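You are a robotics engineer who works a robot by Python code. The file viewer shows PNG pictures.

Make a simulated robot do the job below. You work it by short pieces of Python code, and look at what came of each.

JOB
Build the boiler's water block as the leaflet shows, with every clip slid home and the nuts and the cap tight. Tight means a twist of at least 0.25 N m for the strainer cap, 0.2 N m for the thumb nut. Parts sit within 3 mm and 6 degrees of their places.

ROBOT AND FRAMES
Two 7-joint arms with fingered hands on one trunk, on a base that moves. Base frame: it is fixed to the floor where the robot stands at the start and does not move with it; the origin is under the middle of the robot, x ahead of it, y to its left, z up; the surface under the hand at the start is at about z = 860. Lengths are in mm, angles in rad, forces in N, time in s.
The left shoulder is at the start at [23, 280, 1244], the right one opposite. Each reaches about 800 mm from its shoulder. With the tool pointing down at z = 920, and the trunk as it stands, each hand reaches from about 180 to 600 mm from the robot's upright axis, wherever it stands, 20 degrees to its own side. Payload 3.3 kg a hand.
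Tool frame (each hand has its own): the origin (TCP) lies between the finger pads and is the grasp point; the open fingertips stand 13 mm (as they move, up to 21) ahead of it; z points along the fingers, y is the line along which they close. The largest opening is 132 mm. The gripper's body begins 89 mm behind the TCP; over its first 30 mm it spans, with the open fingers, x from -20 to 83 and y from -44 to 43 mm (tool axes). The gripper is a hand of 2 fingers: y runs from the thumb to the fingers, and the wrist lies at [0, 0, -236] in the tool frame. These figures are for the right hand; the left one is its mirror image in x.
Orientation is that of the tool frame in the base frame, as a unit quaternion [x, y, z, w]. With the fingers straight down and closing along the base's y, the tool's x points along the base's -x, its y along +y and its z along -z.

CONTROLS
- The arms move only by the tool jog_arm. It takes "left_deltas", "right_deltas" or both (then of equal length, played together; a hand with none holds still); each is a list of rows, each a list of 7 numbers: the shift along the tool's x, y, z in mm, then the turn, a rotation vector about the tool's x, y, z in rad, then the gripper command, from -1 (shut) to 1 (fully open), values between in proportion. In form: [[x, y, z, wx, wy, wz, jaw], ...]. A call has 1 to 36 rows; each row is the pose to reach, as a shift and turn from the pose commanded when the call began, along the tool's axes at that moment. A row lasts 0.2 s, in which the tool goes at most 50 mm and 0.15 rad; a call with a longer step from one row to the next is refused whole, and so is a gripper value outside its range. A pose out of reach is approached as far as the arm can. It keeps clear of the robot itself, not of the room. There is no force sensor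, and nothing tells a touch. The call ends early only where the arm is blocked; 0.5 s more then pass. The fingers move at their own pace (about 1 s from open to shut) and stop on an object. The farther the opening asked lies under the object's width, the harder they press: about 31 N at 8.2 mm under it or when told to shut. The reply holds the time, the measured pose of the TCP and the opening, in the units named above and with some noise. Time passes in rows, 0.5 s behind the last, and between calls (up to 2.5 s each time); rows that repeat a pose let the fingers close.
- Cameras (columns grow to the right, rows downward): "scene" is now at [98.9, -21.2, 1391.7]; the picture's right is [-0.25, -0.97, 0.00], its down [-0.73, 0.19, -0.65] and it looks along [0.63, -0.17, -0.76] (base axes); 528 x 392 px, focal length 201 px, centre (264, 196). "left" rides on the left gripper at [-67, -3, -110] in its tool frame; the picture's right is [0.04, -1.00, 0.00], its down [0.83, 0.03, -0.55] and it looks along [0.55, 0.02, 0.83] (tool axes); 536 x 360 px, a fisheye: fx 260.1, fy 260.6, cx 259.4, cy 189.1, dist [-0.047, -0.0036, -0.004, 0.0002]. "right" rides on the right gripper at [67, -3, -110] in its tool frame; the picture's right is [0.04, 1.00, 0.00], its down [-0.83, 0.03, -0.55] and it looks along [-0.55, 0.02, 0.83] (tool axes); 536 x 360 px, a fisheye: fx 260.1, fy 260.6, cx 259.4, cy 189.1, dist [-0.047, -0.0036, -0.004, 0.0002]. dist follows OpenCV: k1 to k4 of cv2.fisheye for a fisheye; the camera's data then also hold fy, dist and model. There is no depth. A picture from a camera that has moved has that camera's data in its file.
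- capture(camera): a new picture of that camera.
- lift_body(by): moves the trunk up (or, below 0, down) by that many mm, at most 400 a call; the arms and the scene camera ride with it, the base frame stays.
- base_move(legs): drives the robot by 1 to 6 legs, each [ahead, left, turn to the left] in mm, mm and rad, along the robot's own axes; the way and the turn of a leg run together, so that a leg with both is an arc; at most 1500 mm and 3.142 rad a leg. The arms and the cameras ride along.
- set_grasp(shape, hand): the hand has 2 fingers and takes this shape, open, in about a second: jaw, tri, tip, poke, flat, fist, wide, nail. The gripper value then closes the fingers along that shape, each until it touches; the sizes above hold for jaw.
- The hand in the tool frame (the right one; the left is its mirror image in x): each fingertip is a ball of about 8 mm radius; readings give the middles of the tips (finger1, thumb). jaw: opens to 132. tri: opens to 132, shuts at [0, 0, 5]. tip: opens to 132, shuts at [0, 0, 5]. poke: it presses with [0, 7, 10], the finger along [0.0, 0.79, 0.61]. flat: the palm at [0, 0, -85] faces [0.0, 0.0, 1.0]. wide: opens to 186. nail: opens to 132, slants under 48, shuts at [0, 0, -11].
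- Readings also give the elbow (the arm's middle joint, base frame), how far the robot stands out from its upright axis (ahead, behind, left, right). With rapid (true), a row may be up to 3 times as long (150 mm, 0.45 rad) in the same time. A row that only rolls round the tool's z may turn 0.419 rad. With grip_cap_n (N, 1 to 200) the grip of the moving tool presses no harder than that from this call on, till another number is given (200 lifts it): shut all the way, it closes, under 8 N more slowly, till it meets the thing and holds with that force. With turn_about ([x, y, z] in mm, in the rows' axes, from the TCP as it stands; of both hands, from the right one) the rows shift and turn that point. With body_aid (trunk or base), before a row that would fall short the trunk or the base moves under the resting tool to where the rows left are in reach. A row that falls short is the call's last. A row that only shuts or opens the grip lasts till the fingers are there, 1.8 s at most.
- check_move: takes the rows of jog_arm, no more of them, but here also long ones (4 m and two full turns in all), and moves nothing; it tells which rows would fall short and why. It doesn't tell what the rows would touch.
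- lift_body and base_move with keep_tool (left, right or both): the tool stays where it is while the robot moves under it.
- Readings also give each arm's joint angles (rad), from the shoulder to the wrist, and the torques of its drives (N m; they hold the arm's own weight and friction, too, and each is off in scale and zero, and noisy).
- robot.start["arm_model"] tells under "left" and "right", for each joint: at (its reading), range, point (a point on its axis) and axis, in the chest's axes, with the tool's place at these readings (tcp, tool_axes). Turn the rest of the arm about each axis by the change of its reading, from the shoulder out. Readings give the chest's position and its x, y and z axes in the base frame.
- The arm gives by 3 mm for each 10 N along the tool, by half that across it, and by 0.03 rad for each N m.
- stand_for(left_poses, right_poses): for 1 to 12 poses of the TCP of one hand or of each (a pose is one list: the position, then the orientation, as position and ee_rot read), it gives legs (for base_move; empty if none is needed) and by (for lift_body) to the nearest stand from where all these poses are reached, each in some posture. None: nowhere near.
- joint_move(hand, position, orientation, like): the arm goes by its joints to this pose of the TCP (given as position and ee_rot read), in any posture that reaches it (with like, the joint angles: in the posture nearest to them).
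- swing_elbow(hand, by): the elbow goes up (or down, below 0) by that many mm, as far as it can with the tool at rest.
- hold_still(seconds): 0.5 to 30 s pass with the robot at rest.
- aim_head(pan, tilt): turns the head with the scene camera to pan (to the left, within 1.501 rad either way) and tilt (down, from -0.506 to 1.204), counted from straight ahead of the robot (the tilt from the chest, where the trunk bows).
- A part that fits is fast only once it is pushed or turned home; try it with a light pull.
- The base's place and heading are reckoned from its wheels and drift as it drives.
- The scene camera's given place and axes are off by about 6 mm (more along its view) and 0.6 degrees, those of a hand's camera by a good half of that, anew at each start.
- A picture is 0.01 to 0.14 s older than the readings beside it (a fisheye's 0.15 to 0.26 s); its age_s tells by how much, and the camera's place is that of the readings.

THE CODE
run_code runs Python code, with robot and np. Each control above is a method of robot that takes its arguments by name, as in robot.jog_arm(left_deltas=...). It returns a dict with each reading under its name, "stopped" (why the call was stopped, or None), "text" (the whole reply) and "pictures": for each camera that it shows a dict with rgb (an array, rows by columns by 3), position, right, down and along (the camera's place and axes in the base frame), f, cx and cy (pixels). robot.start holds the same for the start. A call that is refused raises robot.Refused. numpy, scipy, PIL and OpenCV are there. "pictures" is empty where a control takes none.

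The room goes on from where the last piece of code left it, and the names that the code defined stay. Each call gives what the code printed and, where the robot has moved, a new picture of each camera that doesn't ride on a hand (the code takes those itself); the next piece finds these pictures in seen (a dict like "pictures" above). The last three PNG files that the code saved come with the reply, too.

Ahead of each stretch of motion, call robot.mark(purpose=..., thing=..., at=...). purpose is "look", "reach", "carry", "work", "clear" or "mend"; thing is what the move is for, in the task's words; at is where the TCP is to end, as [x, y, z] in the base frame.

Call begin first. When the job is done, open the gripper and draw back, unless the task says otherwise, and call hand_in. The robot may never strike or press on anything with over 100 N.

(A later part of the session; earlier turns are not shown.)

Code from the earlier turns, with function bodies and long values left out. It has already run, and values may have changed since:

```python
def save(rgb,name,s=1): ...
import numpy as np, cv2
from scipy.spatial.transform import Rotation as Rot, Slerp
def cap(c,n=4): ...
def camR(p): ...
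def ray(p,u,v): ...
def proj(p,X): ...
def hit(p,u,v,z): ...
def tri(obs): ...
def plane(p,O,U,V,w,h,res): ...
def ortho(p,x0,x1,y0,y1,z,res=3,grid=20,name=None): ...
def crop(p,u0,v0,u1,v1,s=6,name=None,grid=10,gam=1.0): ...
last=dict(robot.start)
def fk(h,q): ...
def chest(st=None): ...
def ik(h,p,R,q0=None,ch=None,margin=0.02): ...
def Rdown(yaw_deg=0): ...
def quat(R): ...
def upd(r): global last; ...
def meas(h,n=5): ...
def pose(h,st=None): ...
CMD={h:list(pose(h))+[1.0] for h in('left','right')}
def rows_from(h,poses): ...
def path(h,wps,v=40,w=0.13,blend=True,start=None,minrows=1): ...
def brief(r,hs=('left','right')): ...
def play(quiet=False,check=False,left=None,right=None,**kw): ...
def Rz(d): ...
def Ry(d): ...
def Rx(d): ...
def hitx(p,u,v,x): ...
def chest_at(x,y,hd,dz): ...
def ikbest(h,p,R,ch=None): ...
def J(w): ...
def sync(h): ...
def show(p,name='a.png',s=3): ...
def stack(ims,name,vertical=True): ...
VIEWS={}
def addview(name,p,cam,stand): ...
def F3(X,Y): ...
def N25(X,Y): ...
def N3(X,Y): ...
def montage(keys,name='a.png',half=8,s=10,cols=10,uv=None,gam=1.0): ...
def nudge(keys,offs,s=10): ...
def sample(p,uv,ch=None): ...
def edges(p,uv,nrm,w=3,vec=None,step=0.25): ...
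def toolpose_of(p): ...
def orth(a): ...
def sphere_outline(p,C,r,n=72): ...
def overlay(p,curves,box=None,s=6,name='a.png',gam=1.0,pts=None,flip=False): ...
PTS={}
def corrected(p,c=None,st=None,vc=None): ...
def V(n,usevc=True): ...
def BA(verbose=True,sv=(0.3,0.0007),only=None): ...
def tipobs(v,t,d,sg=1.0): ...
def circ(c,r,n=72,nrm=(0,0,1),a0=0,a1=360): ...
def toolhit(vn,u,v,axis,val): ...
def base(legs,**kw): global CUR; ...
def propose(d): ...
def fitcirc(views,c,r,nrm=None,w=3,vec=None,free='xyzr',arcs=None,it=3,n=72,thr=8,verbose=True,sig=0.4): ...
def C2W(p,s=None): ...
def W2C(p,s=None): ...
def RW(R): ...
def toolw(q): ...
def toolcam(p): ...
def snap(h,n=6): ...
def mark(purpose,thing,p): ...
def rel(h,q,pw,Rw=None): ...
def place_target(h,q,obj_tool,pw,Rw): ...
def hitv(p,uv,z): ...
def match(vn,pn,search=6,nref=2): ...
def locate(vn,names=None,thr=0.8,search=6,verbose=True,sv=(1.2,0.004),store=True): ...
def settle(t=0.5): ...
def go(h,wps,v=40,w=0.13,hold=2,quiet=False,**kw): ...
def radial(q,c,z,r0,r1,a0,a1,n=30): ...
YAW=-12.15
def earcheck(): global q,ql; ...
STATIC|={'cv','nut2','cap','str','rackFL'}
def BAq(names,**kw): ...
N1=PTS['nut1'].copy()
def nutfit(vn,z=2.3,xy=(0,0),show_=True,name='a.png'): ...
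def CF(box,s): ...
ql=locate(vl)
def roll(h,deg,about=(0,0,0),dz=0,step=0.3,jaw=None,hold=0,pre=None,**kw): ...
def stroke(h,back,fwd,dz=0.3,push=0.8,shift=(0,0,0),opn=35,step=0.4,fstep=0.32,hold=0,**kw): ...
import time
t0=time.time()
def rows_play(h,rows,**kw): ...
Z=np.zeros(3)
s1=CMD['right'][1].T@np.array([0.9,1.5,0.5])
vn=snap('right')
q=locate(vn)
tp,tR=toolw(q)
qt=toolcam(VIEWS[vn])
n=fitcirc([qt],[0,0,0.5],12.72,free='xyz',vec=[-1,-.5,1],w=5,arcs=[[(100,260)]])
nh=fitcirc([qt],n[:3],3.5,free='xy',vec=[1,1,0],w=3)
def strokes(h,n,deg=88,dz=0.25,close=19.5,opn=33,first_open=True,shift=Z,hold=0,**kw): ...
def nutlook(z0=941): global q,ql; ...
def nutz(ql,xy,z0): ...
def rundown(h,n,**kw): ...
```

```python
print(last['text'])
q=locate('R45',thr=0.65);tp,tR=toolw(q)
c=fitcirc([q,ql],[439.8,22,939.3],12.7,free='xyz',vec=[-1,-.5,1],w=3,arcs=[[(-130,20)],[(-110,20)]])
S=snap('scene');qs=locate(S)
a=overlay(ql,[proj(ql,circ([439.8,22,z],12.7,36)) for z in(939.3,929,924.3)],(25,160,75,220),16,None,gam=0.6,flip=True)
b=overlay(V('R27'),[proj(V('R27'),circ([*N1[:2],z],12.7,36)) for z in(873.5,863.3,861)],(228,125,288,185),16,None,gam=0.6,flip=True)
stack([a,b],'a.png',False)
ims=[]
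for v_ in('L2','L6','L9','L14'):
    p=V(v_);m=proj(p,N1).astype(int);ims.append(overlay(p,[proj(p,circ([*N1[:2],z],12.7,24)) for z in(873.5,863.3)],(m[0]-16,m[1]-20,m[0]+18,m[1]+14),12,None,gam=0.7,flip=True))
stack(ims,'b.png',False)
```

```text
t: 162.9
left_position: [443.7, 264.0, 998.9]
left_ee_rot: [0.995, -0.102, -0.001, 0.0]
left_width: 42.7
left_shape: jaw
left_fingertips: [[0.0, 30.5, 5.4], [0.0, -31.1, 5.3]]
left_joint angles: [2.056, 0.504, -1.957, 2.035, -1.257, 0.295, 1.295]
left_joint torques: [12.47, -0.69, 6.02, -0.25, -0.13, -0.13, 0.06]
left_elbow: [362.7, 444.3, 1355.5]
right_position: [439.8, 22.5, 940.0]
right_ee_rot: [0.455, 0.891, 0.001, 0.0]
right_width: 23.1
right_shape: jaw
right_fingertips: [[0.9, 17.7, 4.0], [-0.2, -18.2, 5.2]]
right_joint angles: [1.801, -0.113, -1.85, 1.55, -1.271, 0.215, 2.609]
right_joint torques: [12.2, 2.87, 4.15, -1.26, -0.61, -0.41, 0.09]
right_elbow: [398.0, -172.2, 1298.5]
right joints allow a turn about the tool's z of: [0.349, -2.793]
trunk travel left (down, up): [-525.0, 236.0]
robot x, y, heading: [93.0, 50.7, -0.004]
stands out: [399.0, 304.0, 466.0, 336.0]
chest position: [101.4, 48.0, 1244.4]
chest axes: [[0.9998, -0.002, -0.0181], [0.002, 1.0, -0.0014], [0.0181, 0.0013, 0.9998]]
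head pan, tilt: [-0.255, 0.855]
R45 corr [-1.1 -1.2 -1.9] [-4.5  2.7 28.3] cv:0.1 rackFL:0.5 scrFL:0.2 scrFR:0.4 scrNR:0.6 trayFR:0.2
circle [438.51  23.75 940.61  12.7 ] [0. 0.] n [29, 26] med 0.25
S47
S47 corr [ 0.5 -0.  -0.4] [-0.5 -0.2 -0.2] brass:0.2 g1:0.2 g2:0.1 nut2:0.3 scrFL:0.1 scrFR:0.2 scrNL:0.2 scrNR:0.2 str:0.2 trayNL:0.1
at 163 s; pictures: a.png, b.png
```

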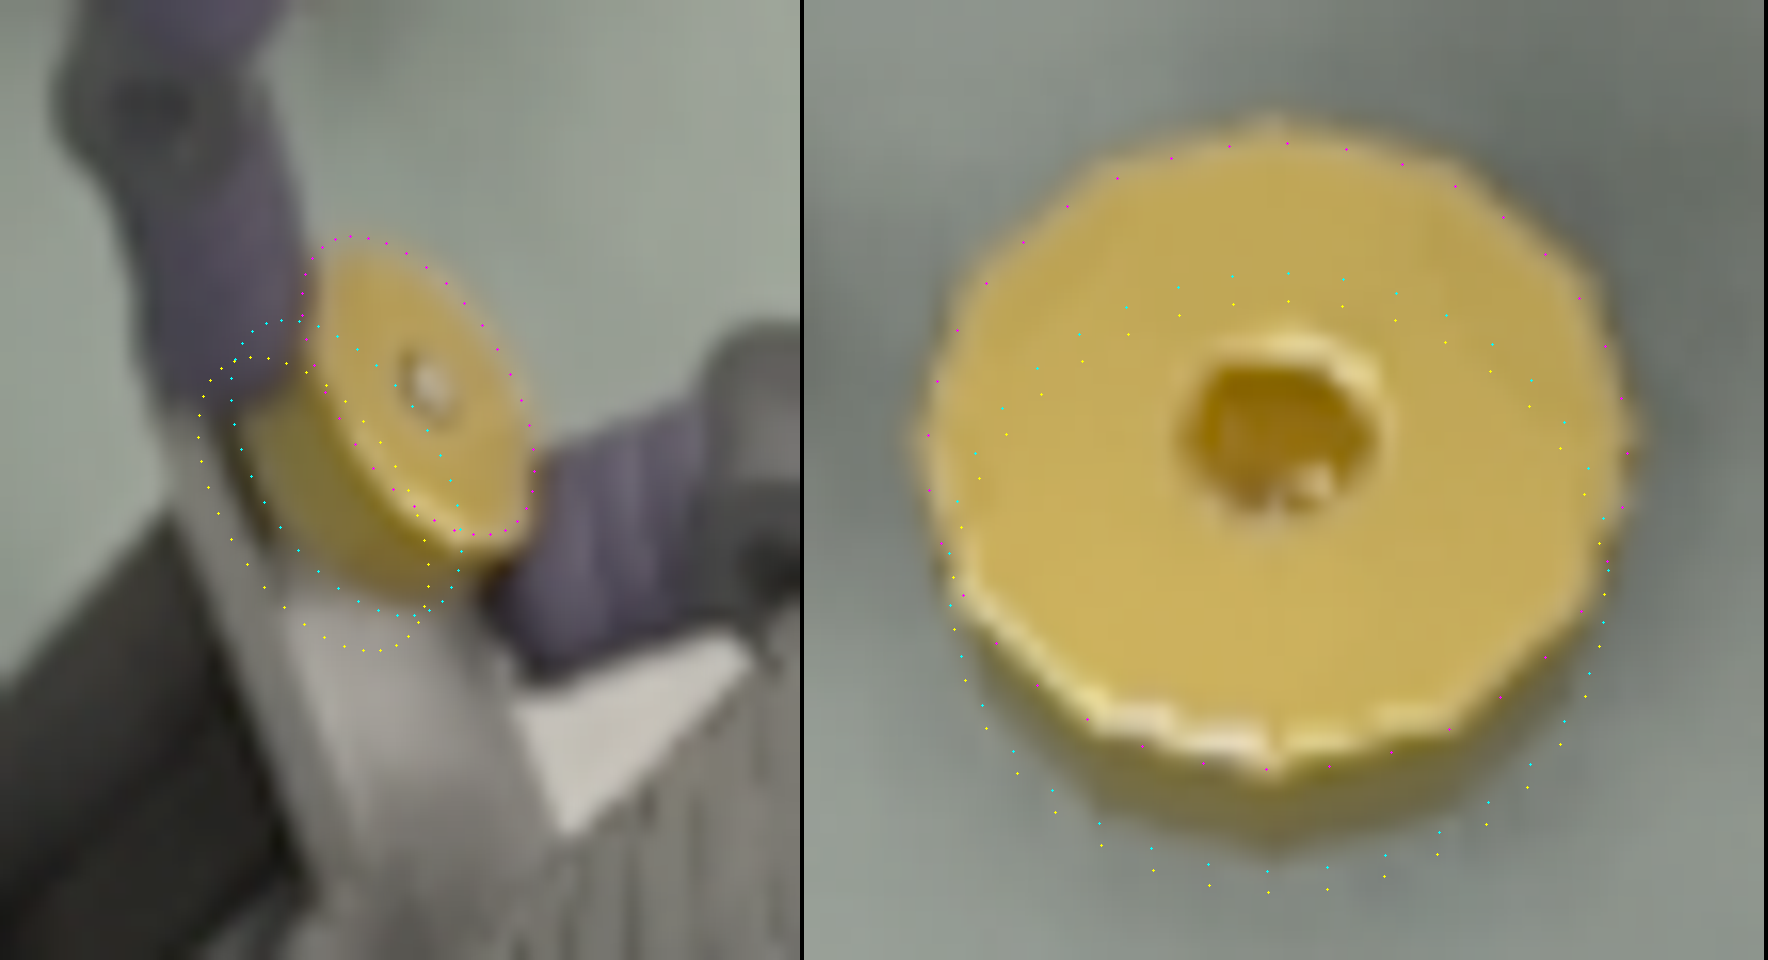

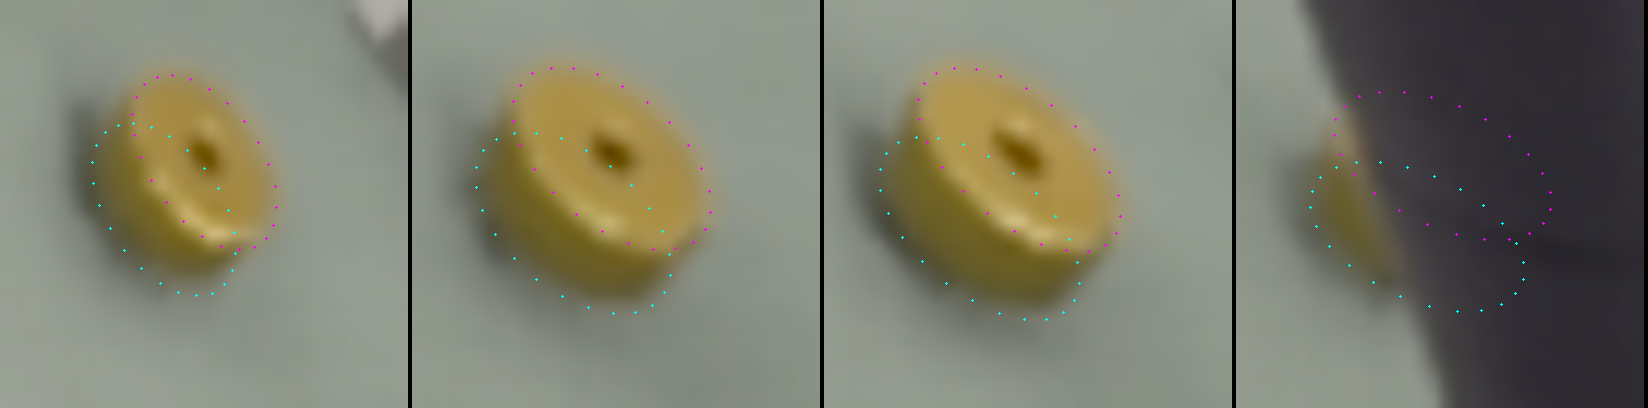

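```python
def polyphase(vn,c=(0,0,0.5),r=12.72,N=12,arcs=((115,245),),w=3,vec=(-1,-.5,1)):
    """angle of a corner, in world degrees modulo 360/N, and in the tool frame"""
    qt=toolcam(VIEWS[vn]);x=fitcirc([qt],c,r,free='xyz',vec=vec,w=5,arcs=[list(arcs)],verbose=False)
    th=np.concatenate([np.arange(a,b,1.0) for a,b in arcs]);t=np.radians(th)
    P=lambda rr:x[:3]+rr*np.c_[np.cos(t),np.sin(t),0*t]
    uv=proj(qt,P(r));d=proj(qt,P(r+1))-uv;L=np.linalg.norm(d,axis=1);e,g=edges(qt,uv,d/L[:,None],2.5,vec)
    dr=((e-uv)*d).sum(1)/L**2;ok=g>8
    A=np.c_[np.cos(N*t),np.sin(N*t),np.ones_like(t),np.cos(t),np.sin(t),np.cos(2*t),np.sin(2*t)]
    k=np.linalg.lstsq(A[ok],dr[ok],rcond=None)[0];ph=np.degrees(np.arctan2(k[1],k[0]))/N
    tp,tR=toolw(V(vn));v=tR@[np.cos(np.radians(ph)),np.sin(np.radians(ph)),0];wa=np.degrees(np.arctan2(v[1],v[0]))%(360/N)
    print(vn,'centre',np.round(x[:3],1),'corner tool %.1f world %.1f amp %.2f'%(ph%(360/N),wa,np.hypot(k[0],k[1])));return wa
for v_ in('R37','R40','R42','R43','R45'): polyphase(v_)
rows_play('right',[(Z,0,J(33))]+[(Z,-22*i,J(33)) for i in(1,2,3,4)]+[(Z,-88,-1)],grip_cap_n=15)
vn=snap('right');polyphase(vn)
rows_play('right',[(Z,a,-1) for a in(4,8,12,15,15)])
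vn2=snap('right');polyphase(vn2)
stack([crop(V(v_),220,130,300,205,10,grid=0).rotate(180) for v_ in(vn,vn2)],'a.png',False)
```

```text
R37 centre [-1.8  0.7  1. ] corner tool 13.3 world 24.9 amp 0.15
R40 centre [-2.6  0.3 -0. ] corner tool 29.6 world 6.1 amp 0.15
R42 centre [ 2.8 -1.7 -1.7] corner tool 24.3 world 9.8 amp 0.13
R43 centre [-1.3  0.1  0.5] corner tool 0.5 world 5.1 amp 0.16
R45 centre [-1.2  0.5  0.6] corner tool 6.3 world 1.3 amp 0.10
t 166.3 z 938.7 err [-0.   0.2  0.7] yawerr -0.002 w 25.9 tq [12.61, 2.39, 5.08, -1.23, 0.48, 0.18, 0.01] q7 1.194 
pic-reading [ 0.1 -0.2  1. ]
R48
R48 centre [-0.5  0.3  0.6] corner tool 3.3 world 0.4 amp 0.14
t 167.5 z 938.3 err [-0.1  0.2  0.3] yawerr 0.003 w 25.5 tq [11.27, 3.09, 5.43, -1.47, 0.44, 0.03, 0.13] q7 1.421 
pic-reading [-0.3  0.3  0.3]
R49
R49 centre [-2.1  0.5  2. ] corner tool 20.3 world 28.7 amp 0.09
at 168 s; pictures: scene, a.png
```

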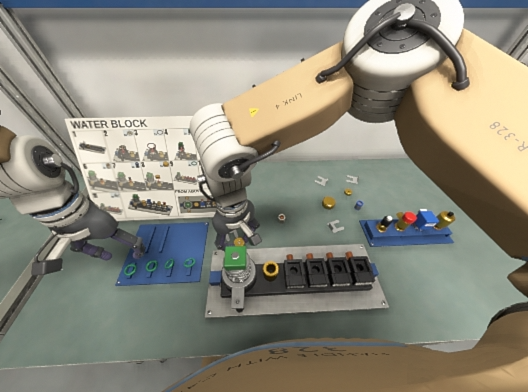

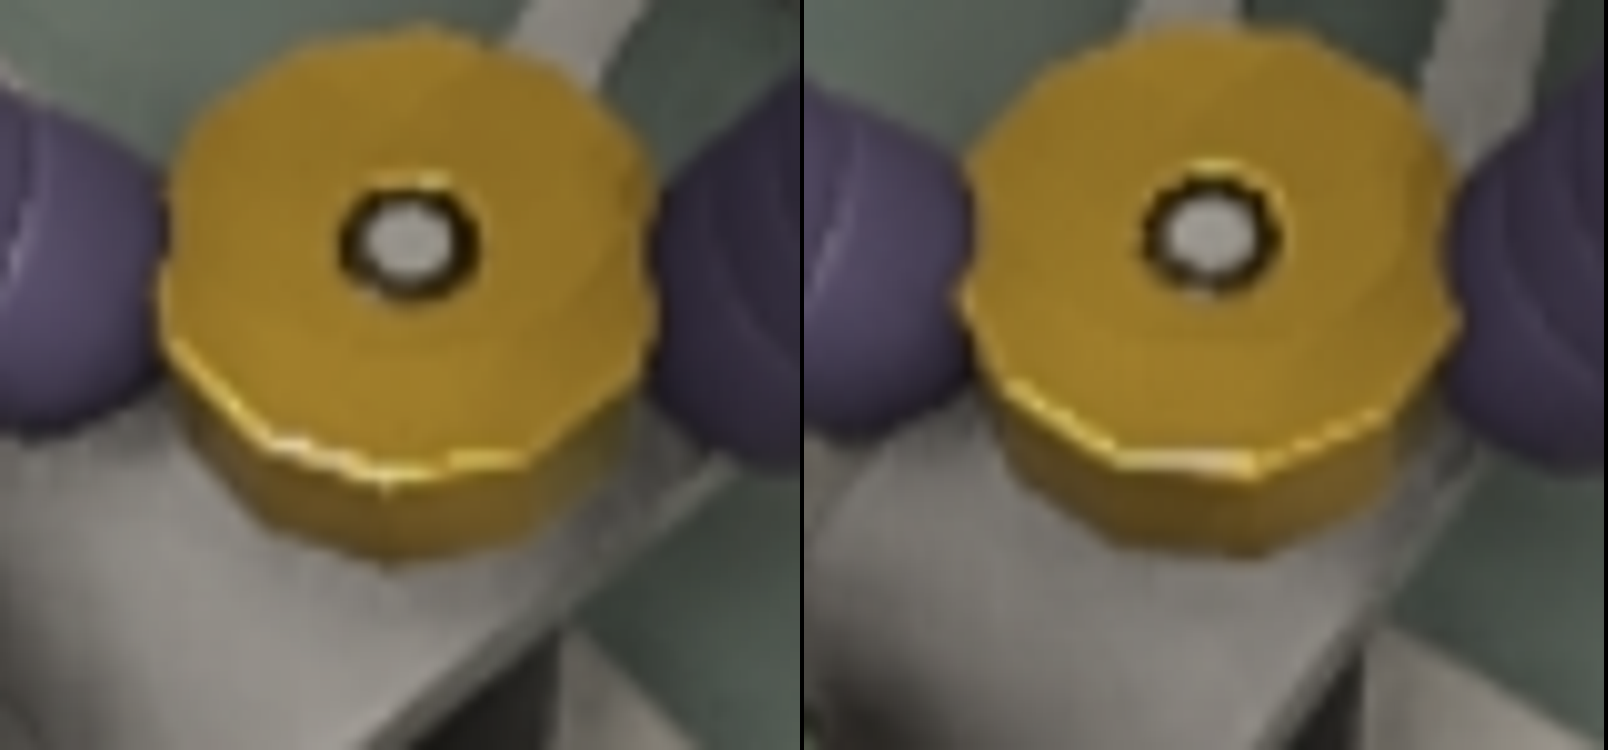

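```python
rows_play('right',[(Z,0,-1)]+[(Z,a,-1) for a in(3,6,9,12,14,14)],grip_cap_n=200)
vn=snap('right');polyphase(vn);print(last['right_fingertips'])
rows_play('right',[(Z,a,-1) for a in(3,6,9,12,14,14)])
vn2=snap('right');polyphase(vn2);print(last['right_fingertips'])
stack([crop(V(v_),220,130,300,205,10,grid=0).rotate(180) for v_ in(vn,vn2)],'a.png',False)
```

```text
t 169.0 z 938.4 err [-0.3 -0.2  0.4] yawerr 0.008 w 24.8 tq [12.48, 2.45, 5.56, -1.79, 0.35, 0.11, 0.33] q7 1.646 
pic-reading [ 0.4 -0.5  0.9]
R50
R50 centre [-3.2  0.9  2.9] corner tool 10.3 world 25.0 amp 0.16
[[-0.3, 17.8, 3.7], [0.0, -16.6, 2.4]]
t 170.6 z 938.6 err [-0.2 -0.2  0.6] yawerr 0.010 w 24.8 tq [12.6, 2.26, 5.96, -1.69, 0.3, 0.0, 0.43] q7 1.868 
pic-reading [ 0.  -1.5  0.9]
R51
R51 centre [ 0.   0.8 -0.5] corner tool 5.8 world 15.6 amp 0.16
[[-0.3, 17.8, 3.7], [0.0, -16.6, 2.4]]
at 171 s; pictures: scene, a.png
```

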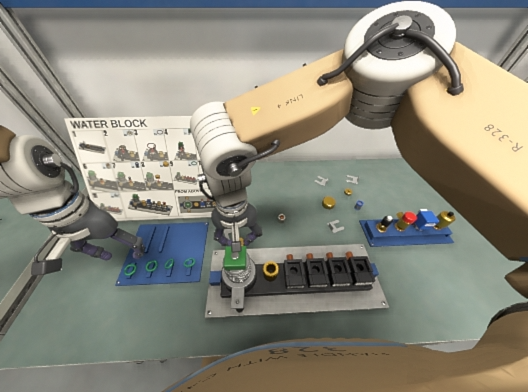

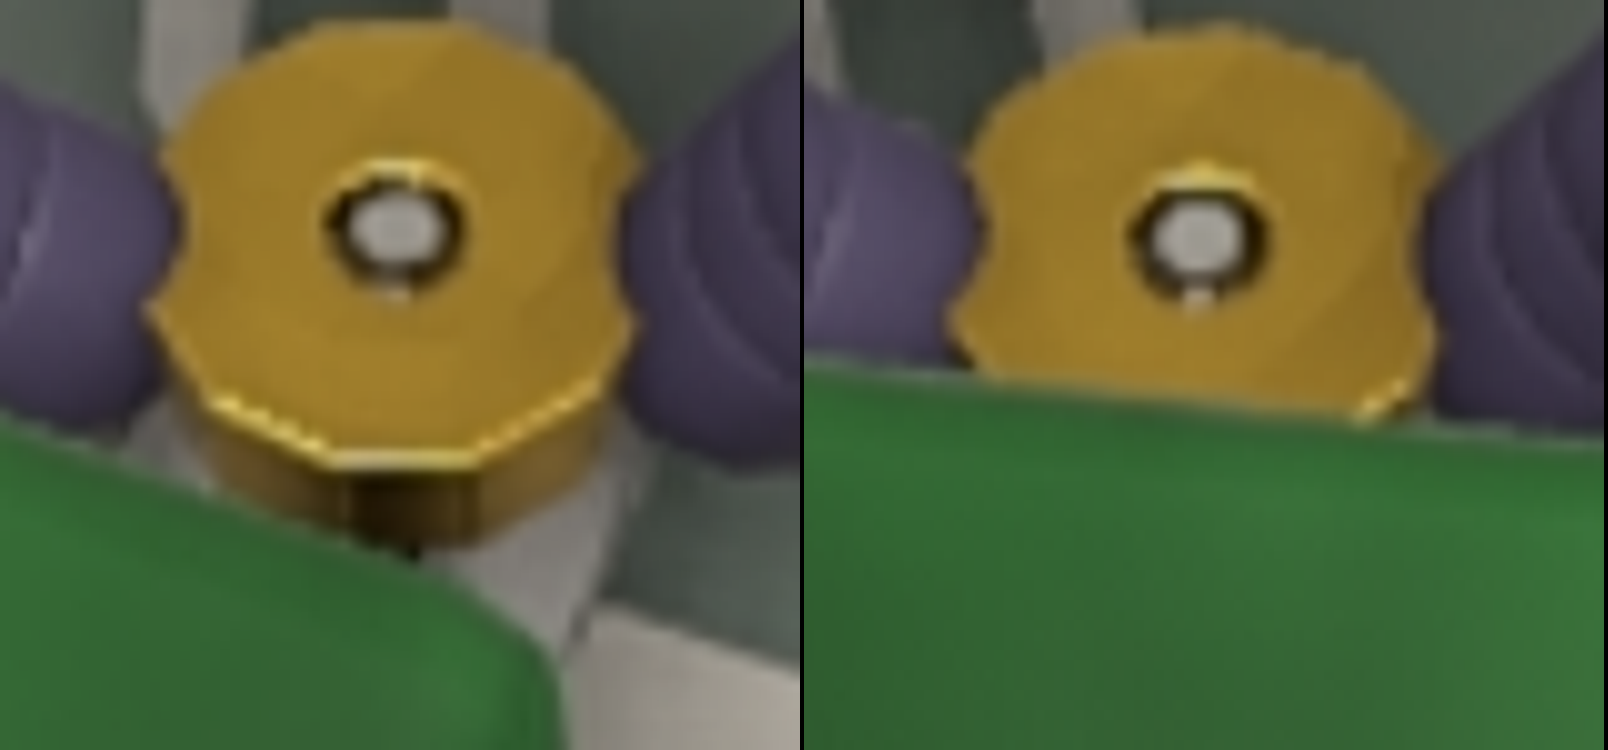

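```python
N2=PTS['nut2'].copy();SN=PTS['studN'].copy()
p0=CMD['right'][0];R_=CMD['right'][1]
hov=W2C(N2+[0,0,27]);Rn=RW(Rdown(50))
seq=path('right',[(p0+[3,-1,32],R_,J(40)),(p0+[45,-60,40],),(hov+[-15,45,45],Rn,J(42)),(hov,Rn,J(42))],v=45)
chk=path('right',[(hov,Rn),(hov+[0,0,-25],),(W2C([420,-200,1020]),RW(Rdown(130))),(W2C(SN+[0,0,90]),RW(Rdown(YAW+215))),(W2C(SN+[0,0,0]),RW(Rdown(YAW+226))),(None,RW(Rdown(YAW+137)))],v=100,w=0.4)
r=play(right=chk,check=True)
if 'every row is in reach' in r['text']:
    mark('clear','thumb nut',p0+[0,0,32])
    play(right=[[p0,R_,J(40)]],quiet=True)
    mark('reach','second thumb nut',W2C(N2+[0,0,2]))
    play(right=seq+[seq[-1]]*2)
    vn=snap('right');q=locate(vn);print(toolw(q));show(q,'b.png')
    tp,tR=toolw(q);polyphase(vn,tR.T@(N2-tp))
```

```text
right hand would fall short: row 12, 13, 14, 15, 16 (row 12: joint 5, 7 at its end (1 is at the shoulder); short by 30.0 mm and 2.112 rad; another posture of the arm reaches the last pose; with body_aid the robot looks for a place from which the rows are in reach)
right fingertips at the last pose, as now bent (base frame): [[297.0, 40.0, 937.0], [326.0, 59.0, 937.0]]
at 171 s; pictures: scene
```

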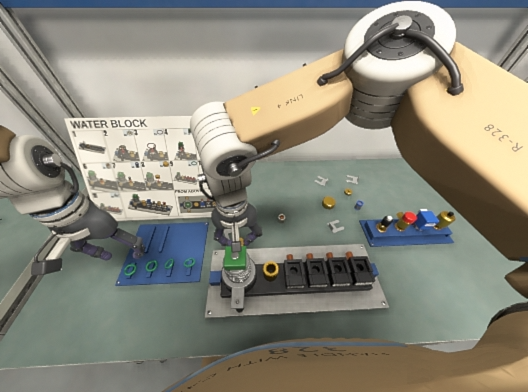

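```python
def rows_from(h,poses):
    p0,R0_,_=CMD[h];out=[];prev=np.zeros(3)
    for p,R,j in poses:
        rv=Rot.from_matrix(R0_.T@R).as_rotvec();a=np.linalg.norm(rv)
        if a>1e-6:
            c=[rv,rv*(1-2*np.pi/a)];rv=min(c,key=lambda x:np.linalg.norm(x-prev))
        prev=rv;out.append(list(map(float,np.r_[R0_.T@(p-p0),rv,np.clip(j,-1,1)])))
    return out
r=play(right=chk,check=True)
if 'every row is in reach' in r['text']:
    mark('clear','thumb nut',p0+[0,0,32])
    play(right=[[p0,R_,J(40)]],quiet=True)
    mark('reach','second thumb nut',W2C(N2+[0,0,2]))
    play(right=seq+[seq[-1]]*2)
    vn=snap('right');q=locate(vn);print(toolw(q));show(q,'b.png')
    tp,tR=toolw(q);polyphase(vn,tR.T@(N2-tp))
```

```text
every row is in reach
right fingertips at the last pose, as now bent (base frame): [[297.0, 40.0, 937.0], [326.0, 59.0, 937.0]]
t=175.6 stopped=None
 right p=[ 573.3 -386.4  902.2] err=[1.3 0.4 2.7] rot_err=[-0.003  0.001 -0.006] w=39.8 q=[ 1.75  0.6  -2.24  0.99 -1.15  0.42 -0.44]
pic-reading [-0.2 -0.8  1. ]
R52
too few {}
(array([ 572.289, -385.883,  902.708]), array([[-0.646, -0.763, -0.   ],
       [-0.763,  0.646, -0.002],
       [ 0.002, -0.001, -1.   ]]))
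R52 centre [-0.1  1.6 30.1] corner tool 17.2 world 2.6 amp 0.14
at 176 s; pictures: scene, b.png
```

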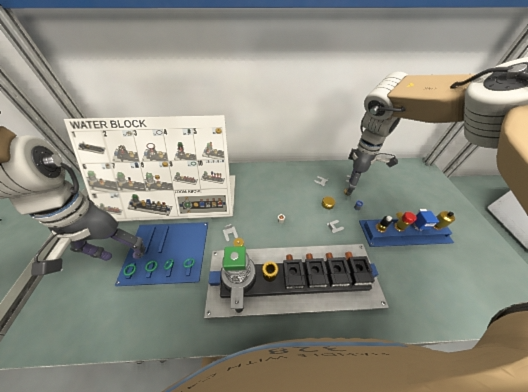

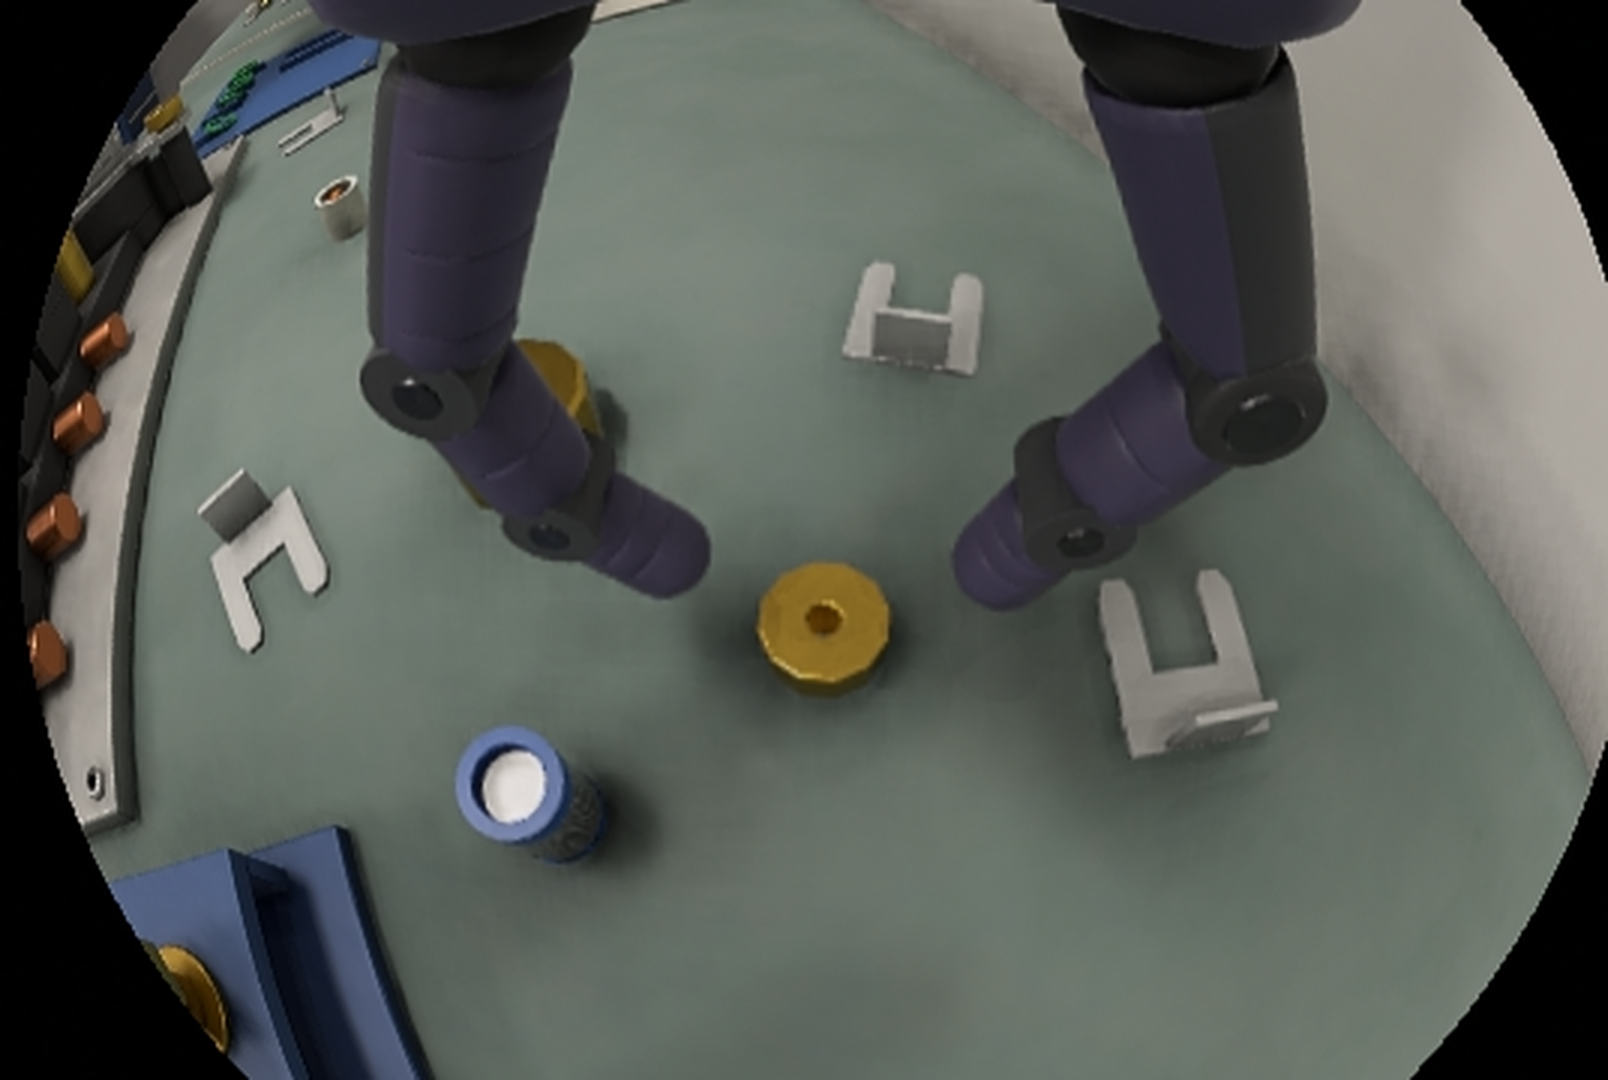

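```python
R1=CMD['right'][1];p1=CMD['right'][0]+R1@[-0.1,1.2,27.8]
go('right',[(p1,)],v=14)
vn=snap('right');q=V(vn);n,nh=nutfit(vn)
```

```text
t=177.0 stopped=None
 right p=[ 571.  -385.2  874.8] err=[-0.2  0.7  3.1] rot_err=[-0.004  0.003 -0.006] w=40.6 q=[ 1.67  0.6  -2.18  0.95 -1.13  0.37 -0.46]
pic-reading [-0.4 -0.8 -0.5]
R53
nut [ 0.407 -1.725  0.513] hole [ 0.453 -1.71   0.513]
at 177 s; pictures: scene, a.png
```

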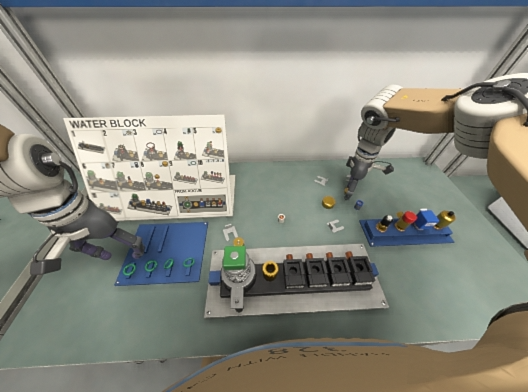

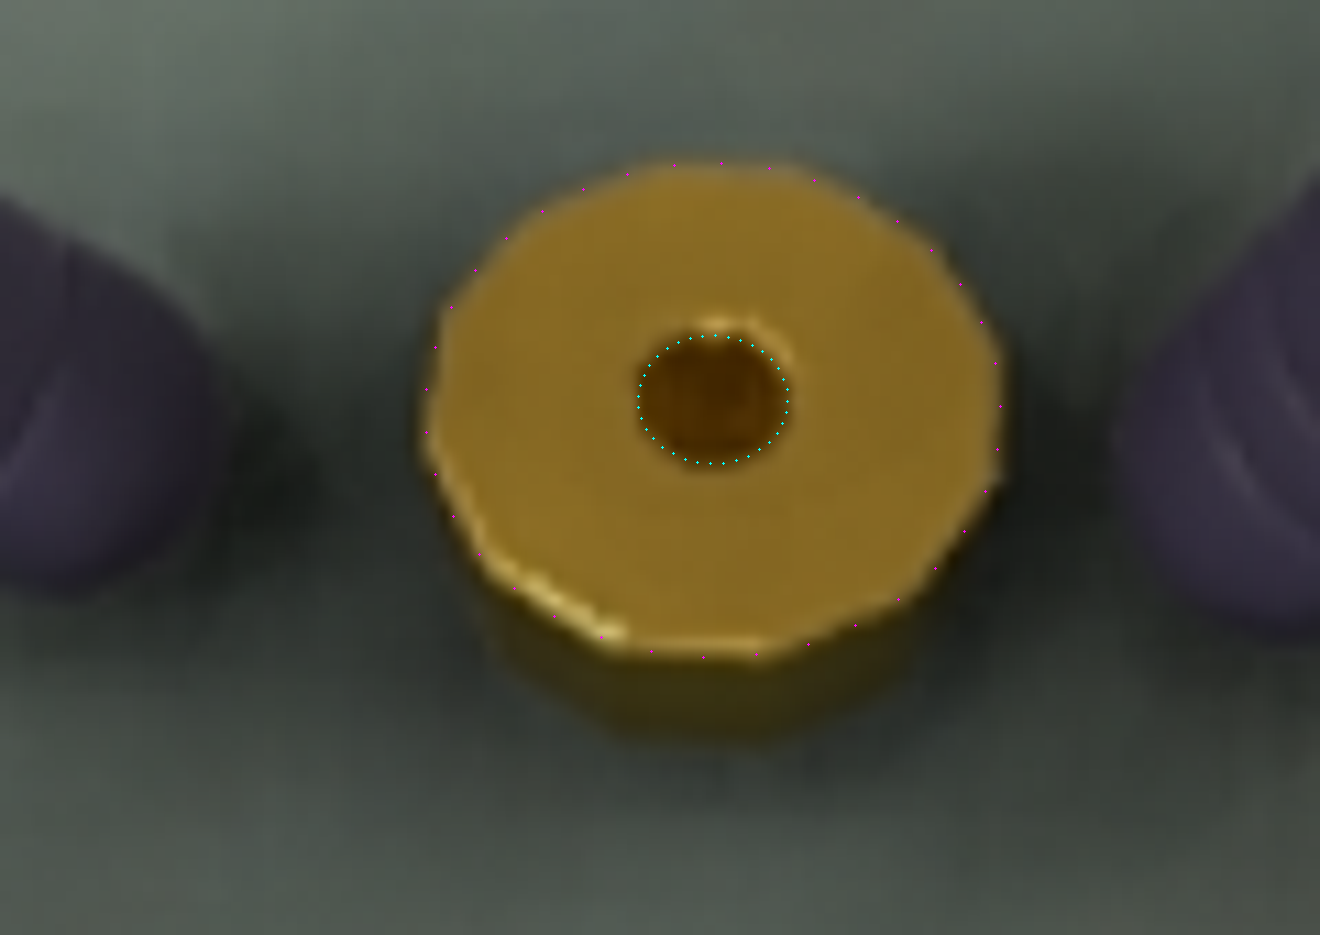

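```python
R1=CMD['right'][1];p1=CMD['right'][0]+R1@[0.4,-1.9,-0.5]
play(right=[[p1,R1,J(33)],[p1,R1,-1]],grip_cap_n=15)
assert 19<last['right_width']<28
STATIC-={'nut2','studF'}
over=W2C(SN+[0,0,27]);Rr=RW(Rdown(YAW+218))
mark('carry','second thumb nut',W2C(SN+[0,0,6]))
go('right',[(p1+[-3,5,45],),(W2C([430,-200,1010]),RW(Rdown(120))),(W2C([325,-10,1030]),RW(Rdown(190))),(over+[-6,-5,50],Rr),(over,Rr)],v=40,w=0.14)
vn=snap('right');q=locate(vn);tp,tR=toolw(q);print(tp,tR[:,2]);show(q,'b.png')
n,nh=nutfit(vn);print('axis',tp+tR@n[:3],SN)
vl=snap('left');ql=locate(vl);crop(ql,0,30,110,170,7,grid=0,gam=0.7).rotate(180).save('c.png')
```

```text
t=177.9 stopped=None
 right p=[ 570.2 -386.2  873.7] err=[-2.2  1.2  1.5] rot_err=[-0.003  0.001 -0.006] w=27.9 q=[ 1.67  0.6  -2.18  0.94 -1.13  0.37 -0.47]
t=184.0 stopped=None
 right p=[313.   48.7 965.4] err=[ 1.  -0.5 -0.5] rot_err=[ 0.     0.    -0.001] w=23.5 q=[ 1.97 -0.25 -1.76  1.98 -1.17  0.23 -1.35]
pic-reading [-0.8 -0.8  1.8]
R54
R54 corr [-0.3  1.   0.5] [1.4 0.9 1.5] rackFL:0.1 scrFR:0.1 scrNL:0.1
[311.226  50.26  966.768] [-0.001  0.002 -1.   ]
nut [-2.933 -1.189  6.23 ] hole [-3.295 -0.789  6.23 ]
axis [308.061  50.061 960.541] [311.033  50.073 938.947]
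pic-reading [ 0.9 -0.3  0.2]
L55
L55 corr [-0.  -0.6 -0.4] [ 0.  -0.6 -1. ] cv:0.3 g1:0.0 scrFL:0.1 scrNL:0.2 trayFR:0.2 trayNL:0.1
at 184 s; pictures: scene, b.png, a.png, c.png
```

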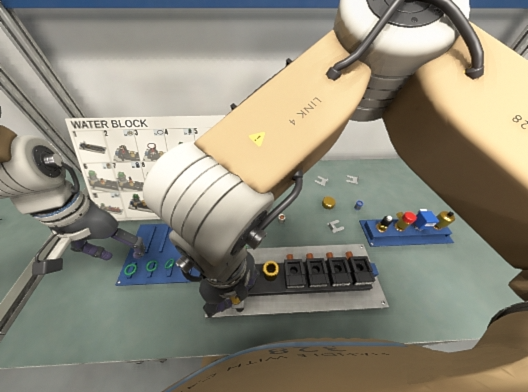

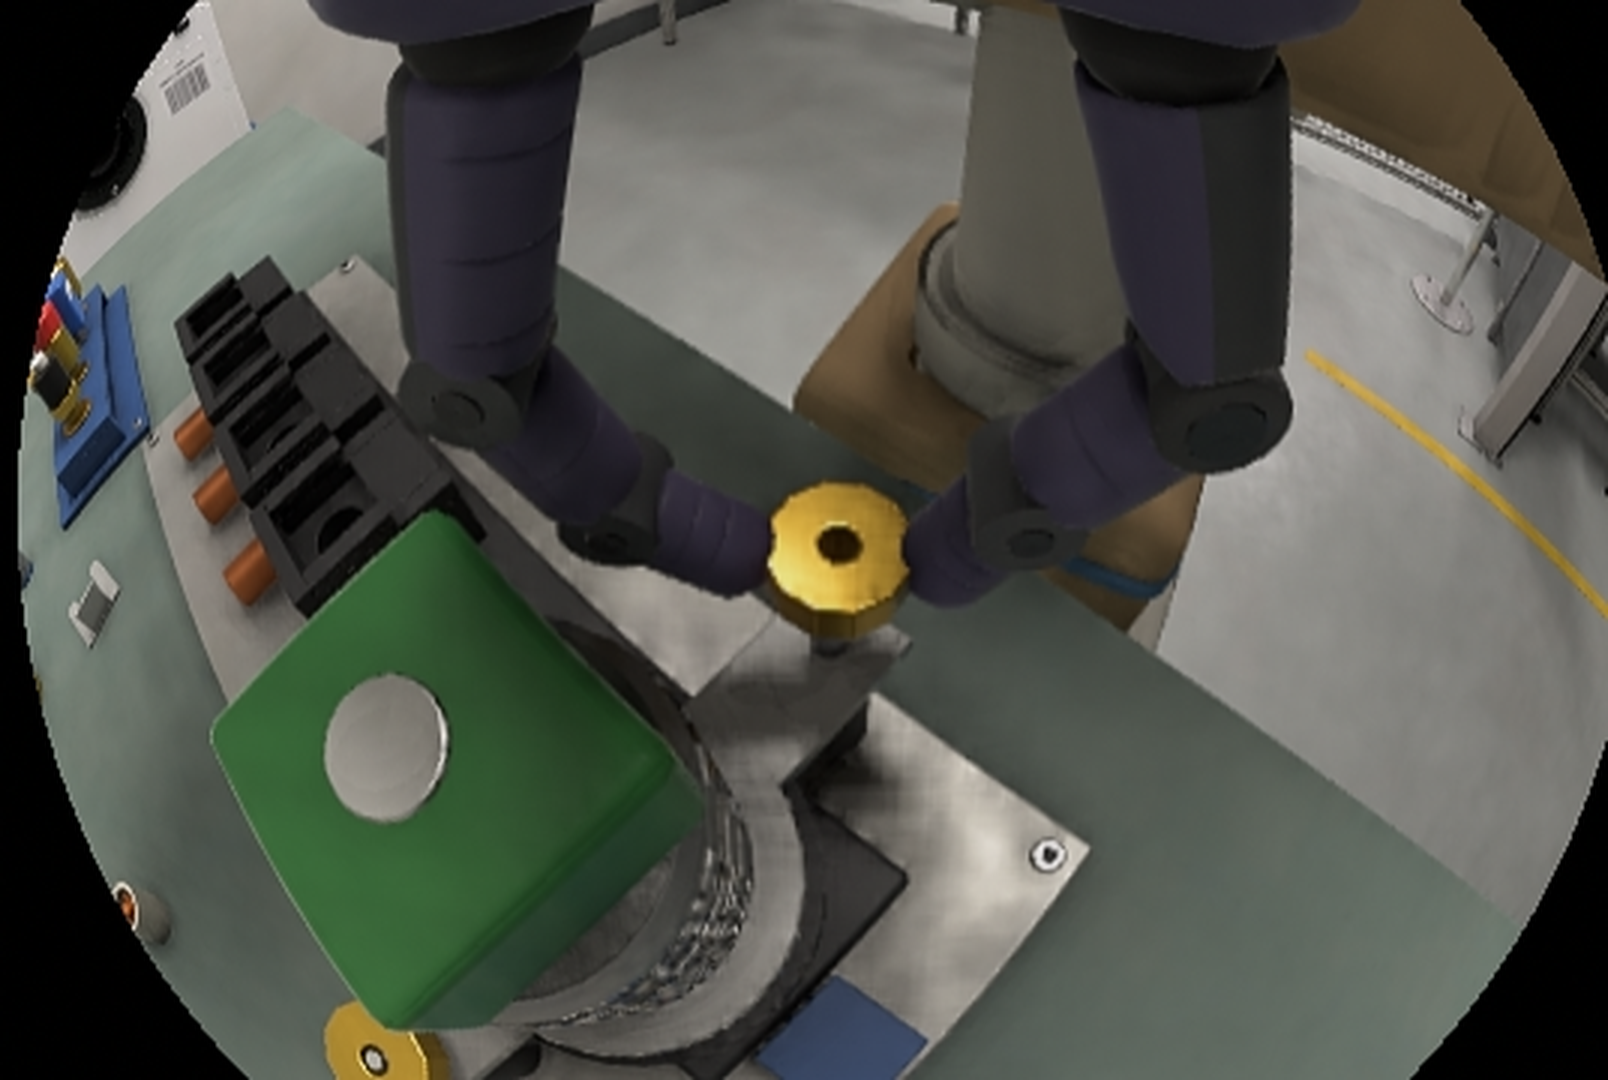

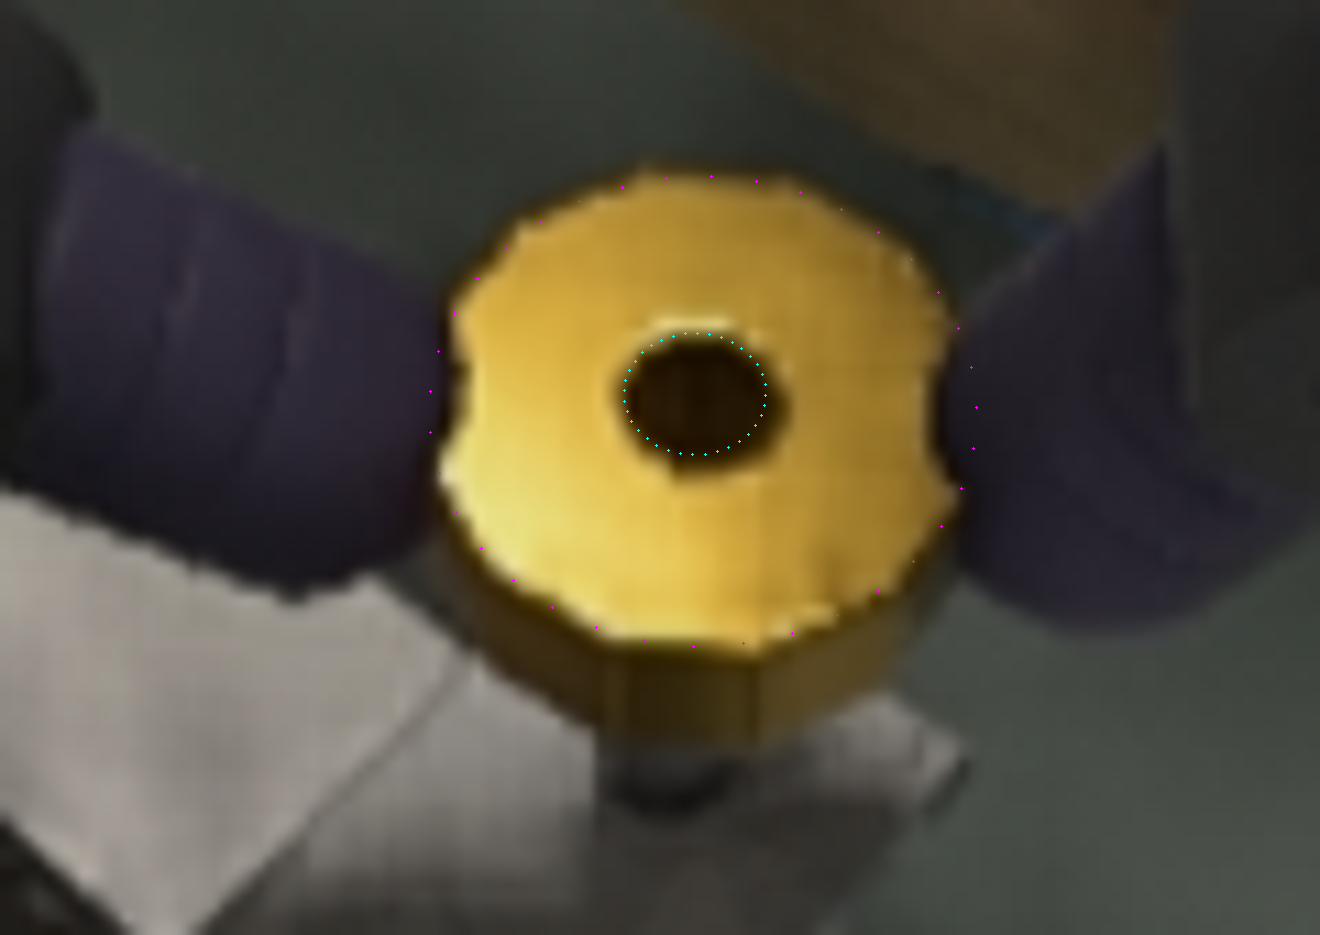

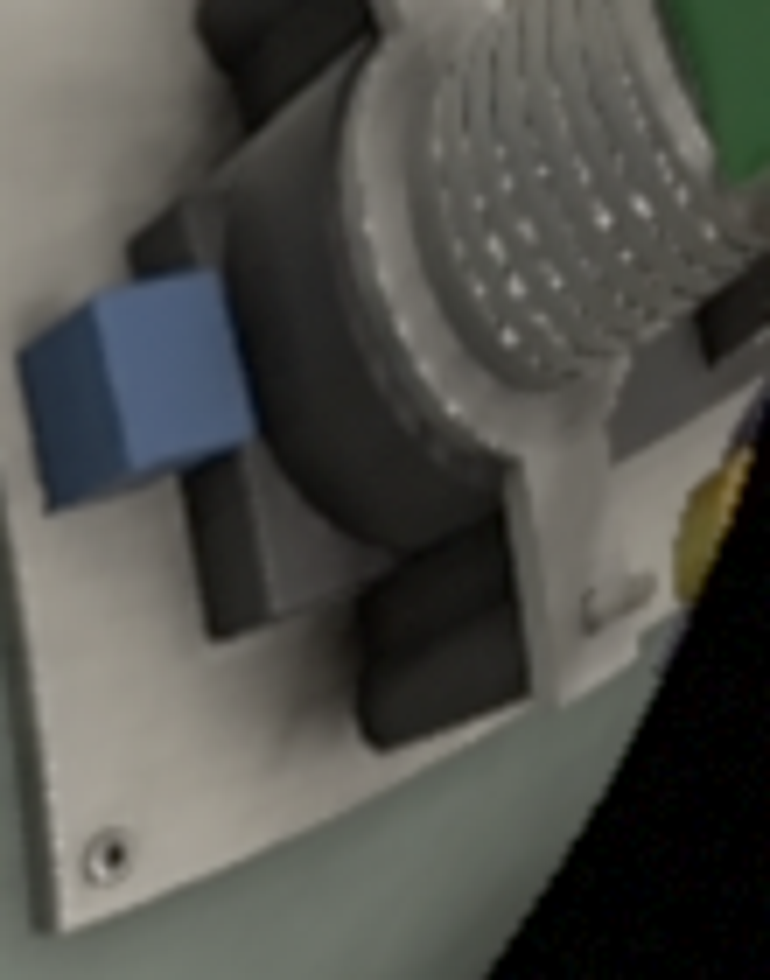

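```python
qt=toolcam(VIEWS['R54']);cf=CF((200,130,320,215),11)
ims=[]
for z in(2,4,6):
    c=hit(qt,*cf(700,402),z);X=tp+tR@c;print(z,c,X)
    ims.append(overlay(ql,[proj(ql,circ(X+[0,0,-9],12.7,36)),proj(ql,circ(X,12.7,36)),proj(ql,circ(SN,2.5,10))],(0,70,35,115),15,None,gam=0.7,flip=True))
stack(ims,'a.png',False)
overlay(q,[proj(q,circ([SN[0],SN[1],924.3],3.9,24))],(230,125,290,175),20,'b.png',flip=True,gam=0.6)
```

```text
2 [-0.267 -1.111  2.   ] [310.499  51.147 964.77 ]
4 [-1.475 -1.077  4.   ] [309.425  50.593 962.77 ]
6 [-2.683 -1.043  6.   ] [308.35   50.039 960.771]
at 184 s; pictures: a.png, b.png
```

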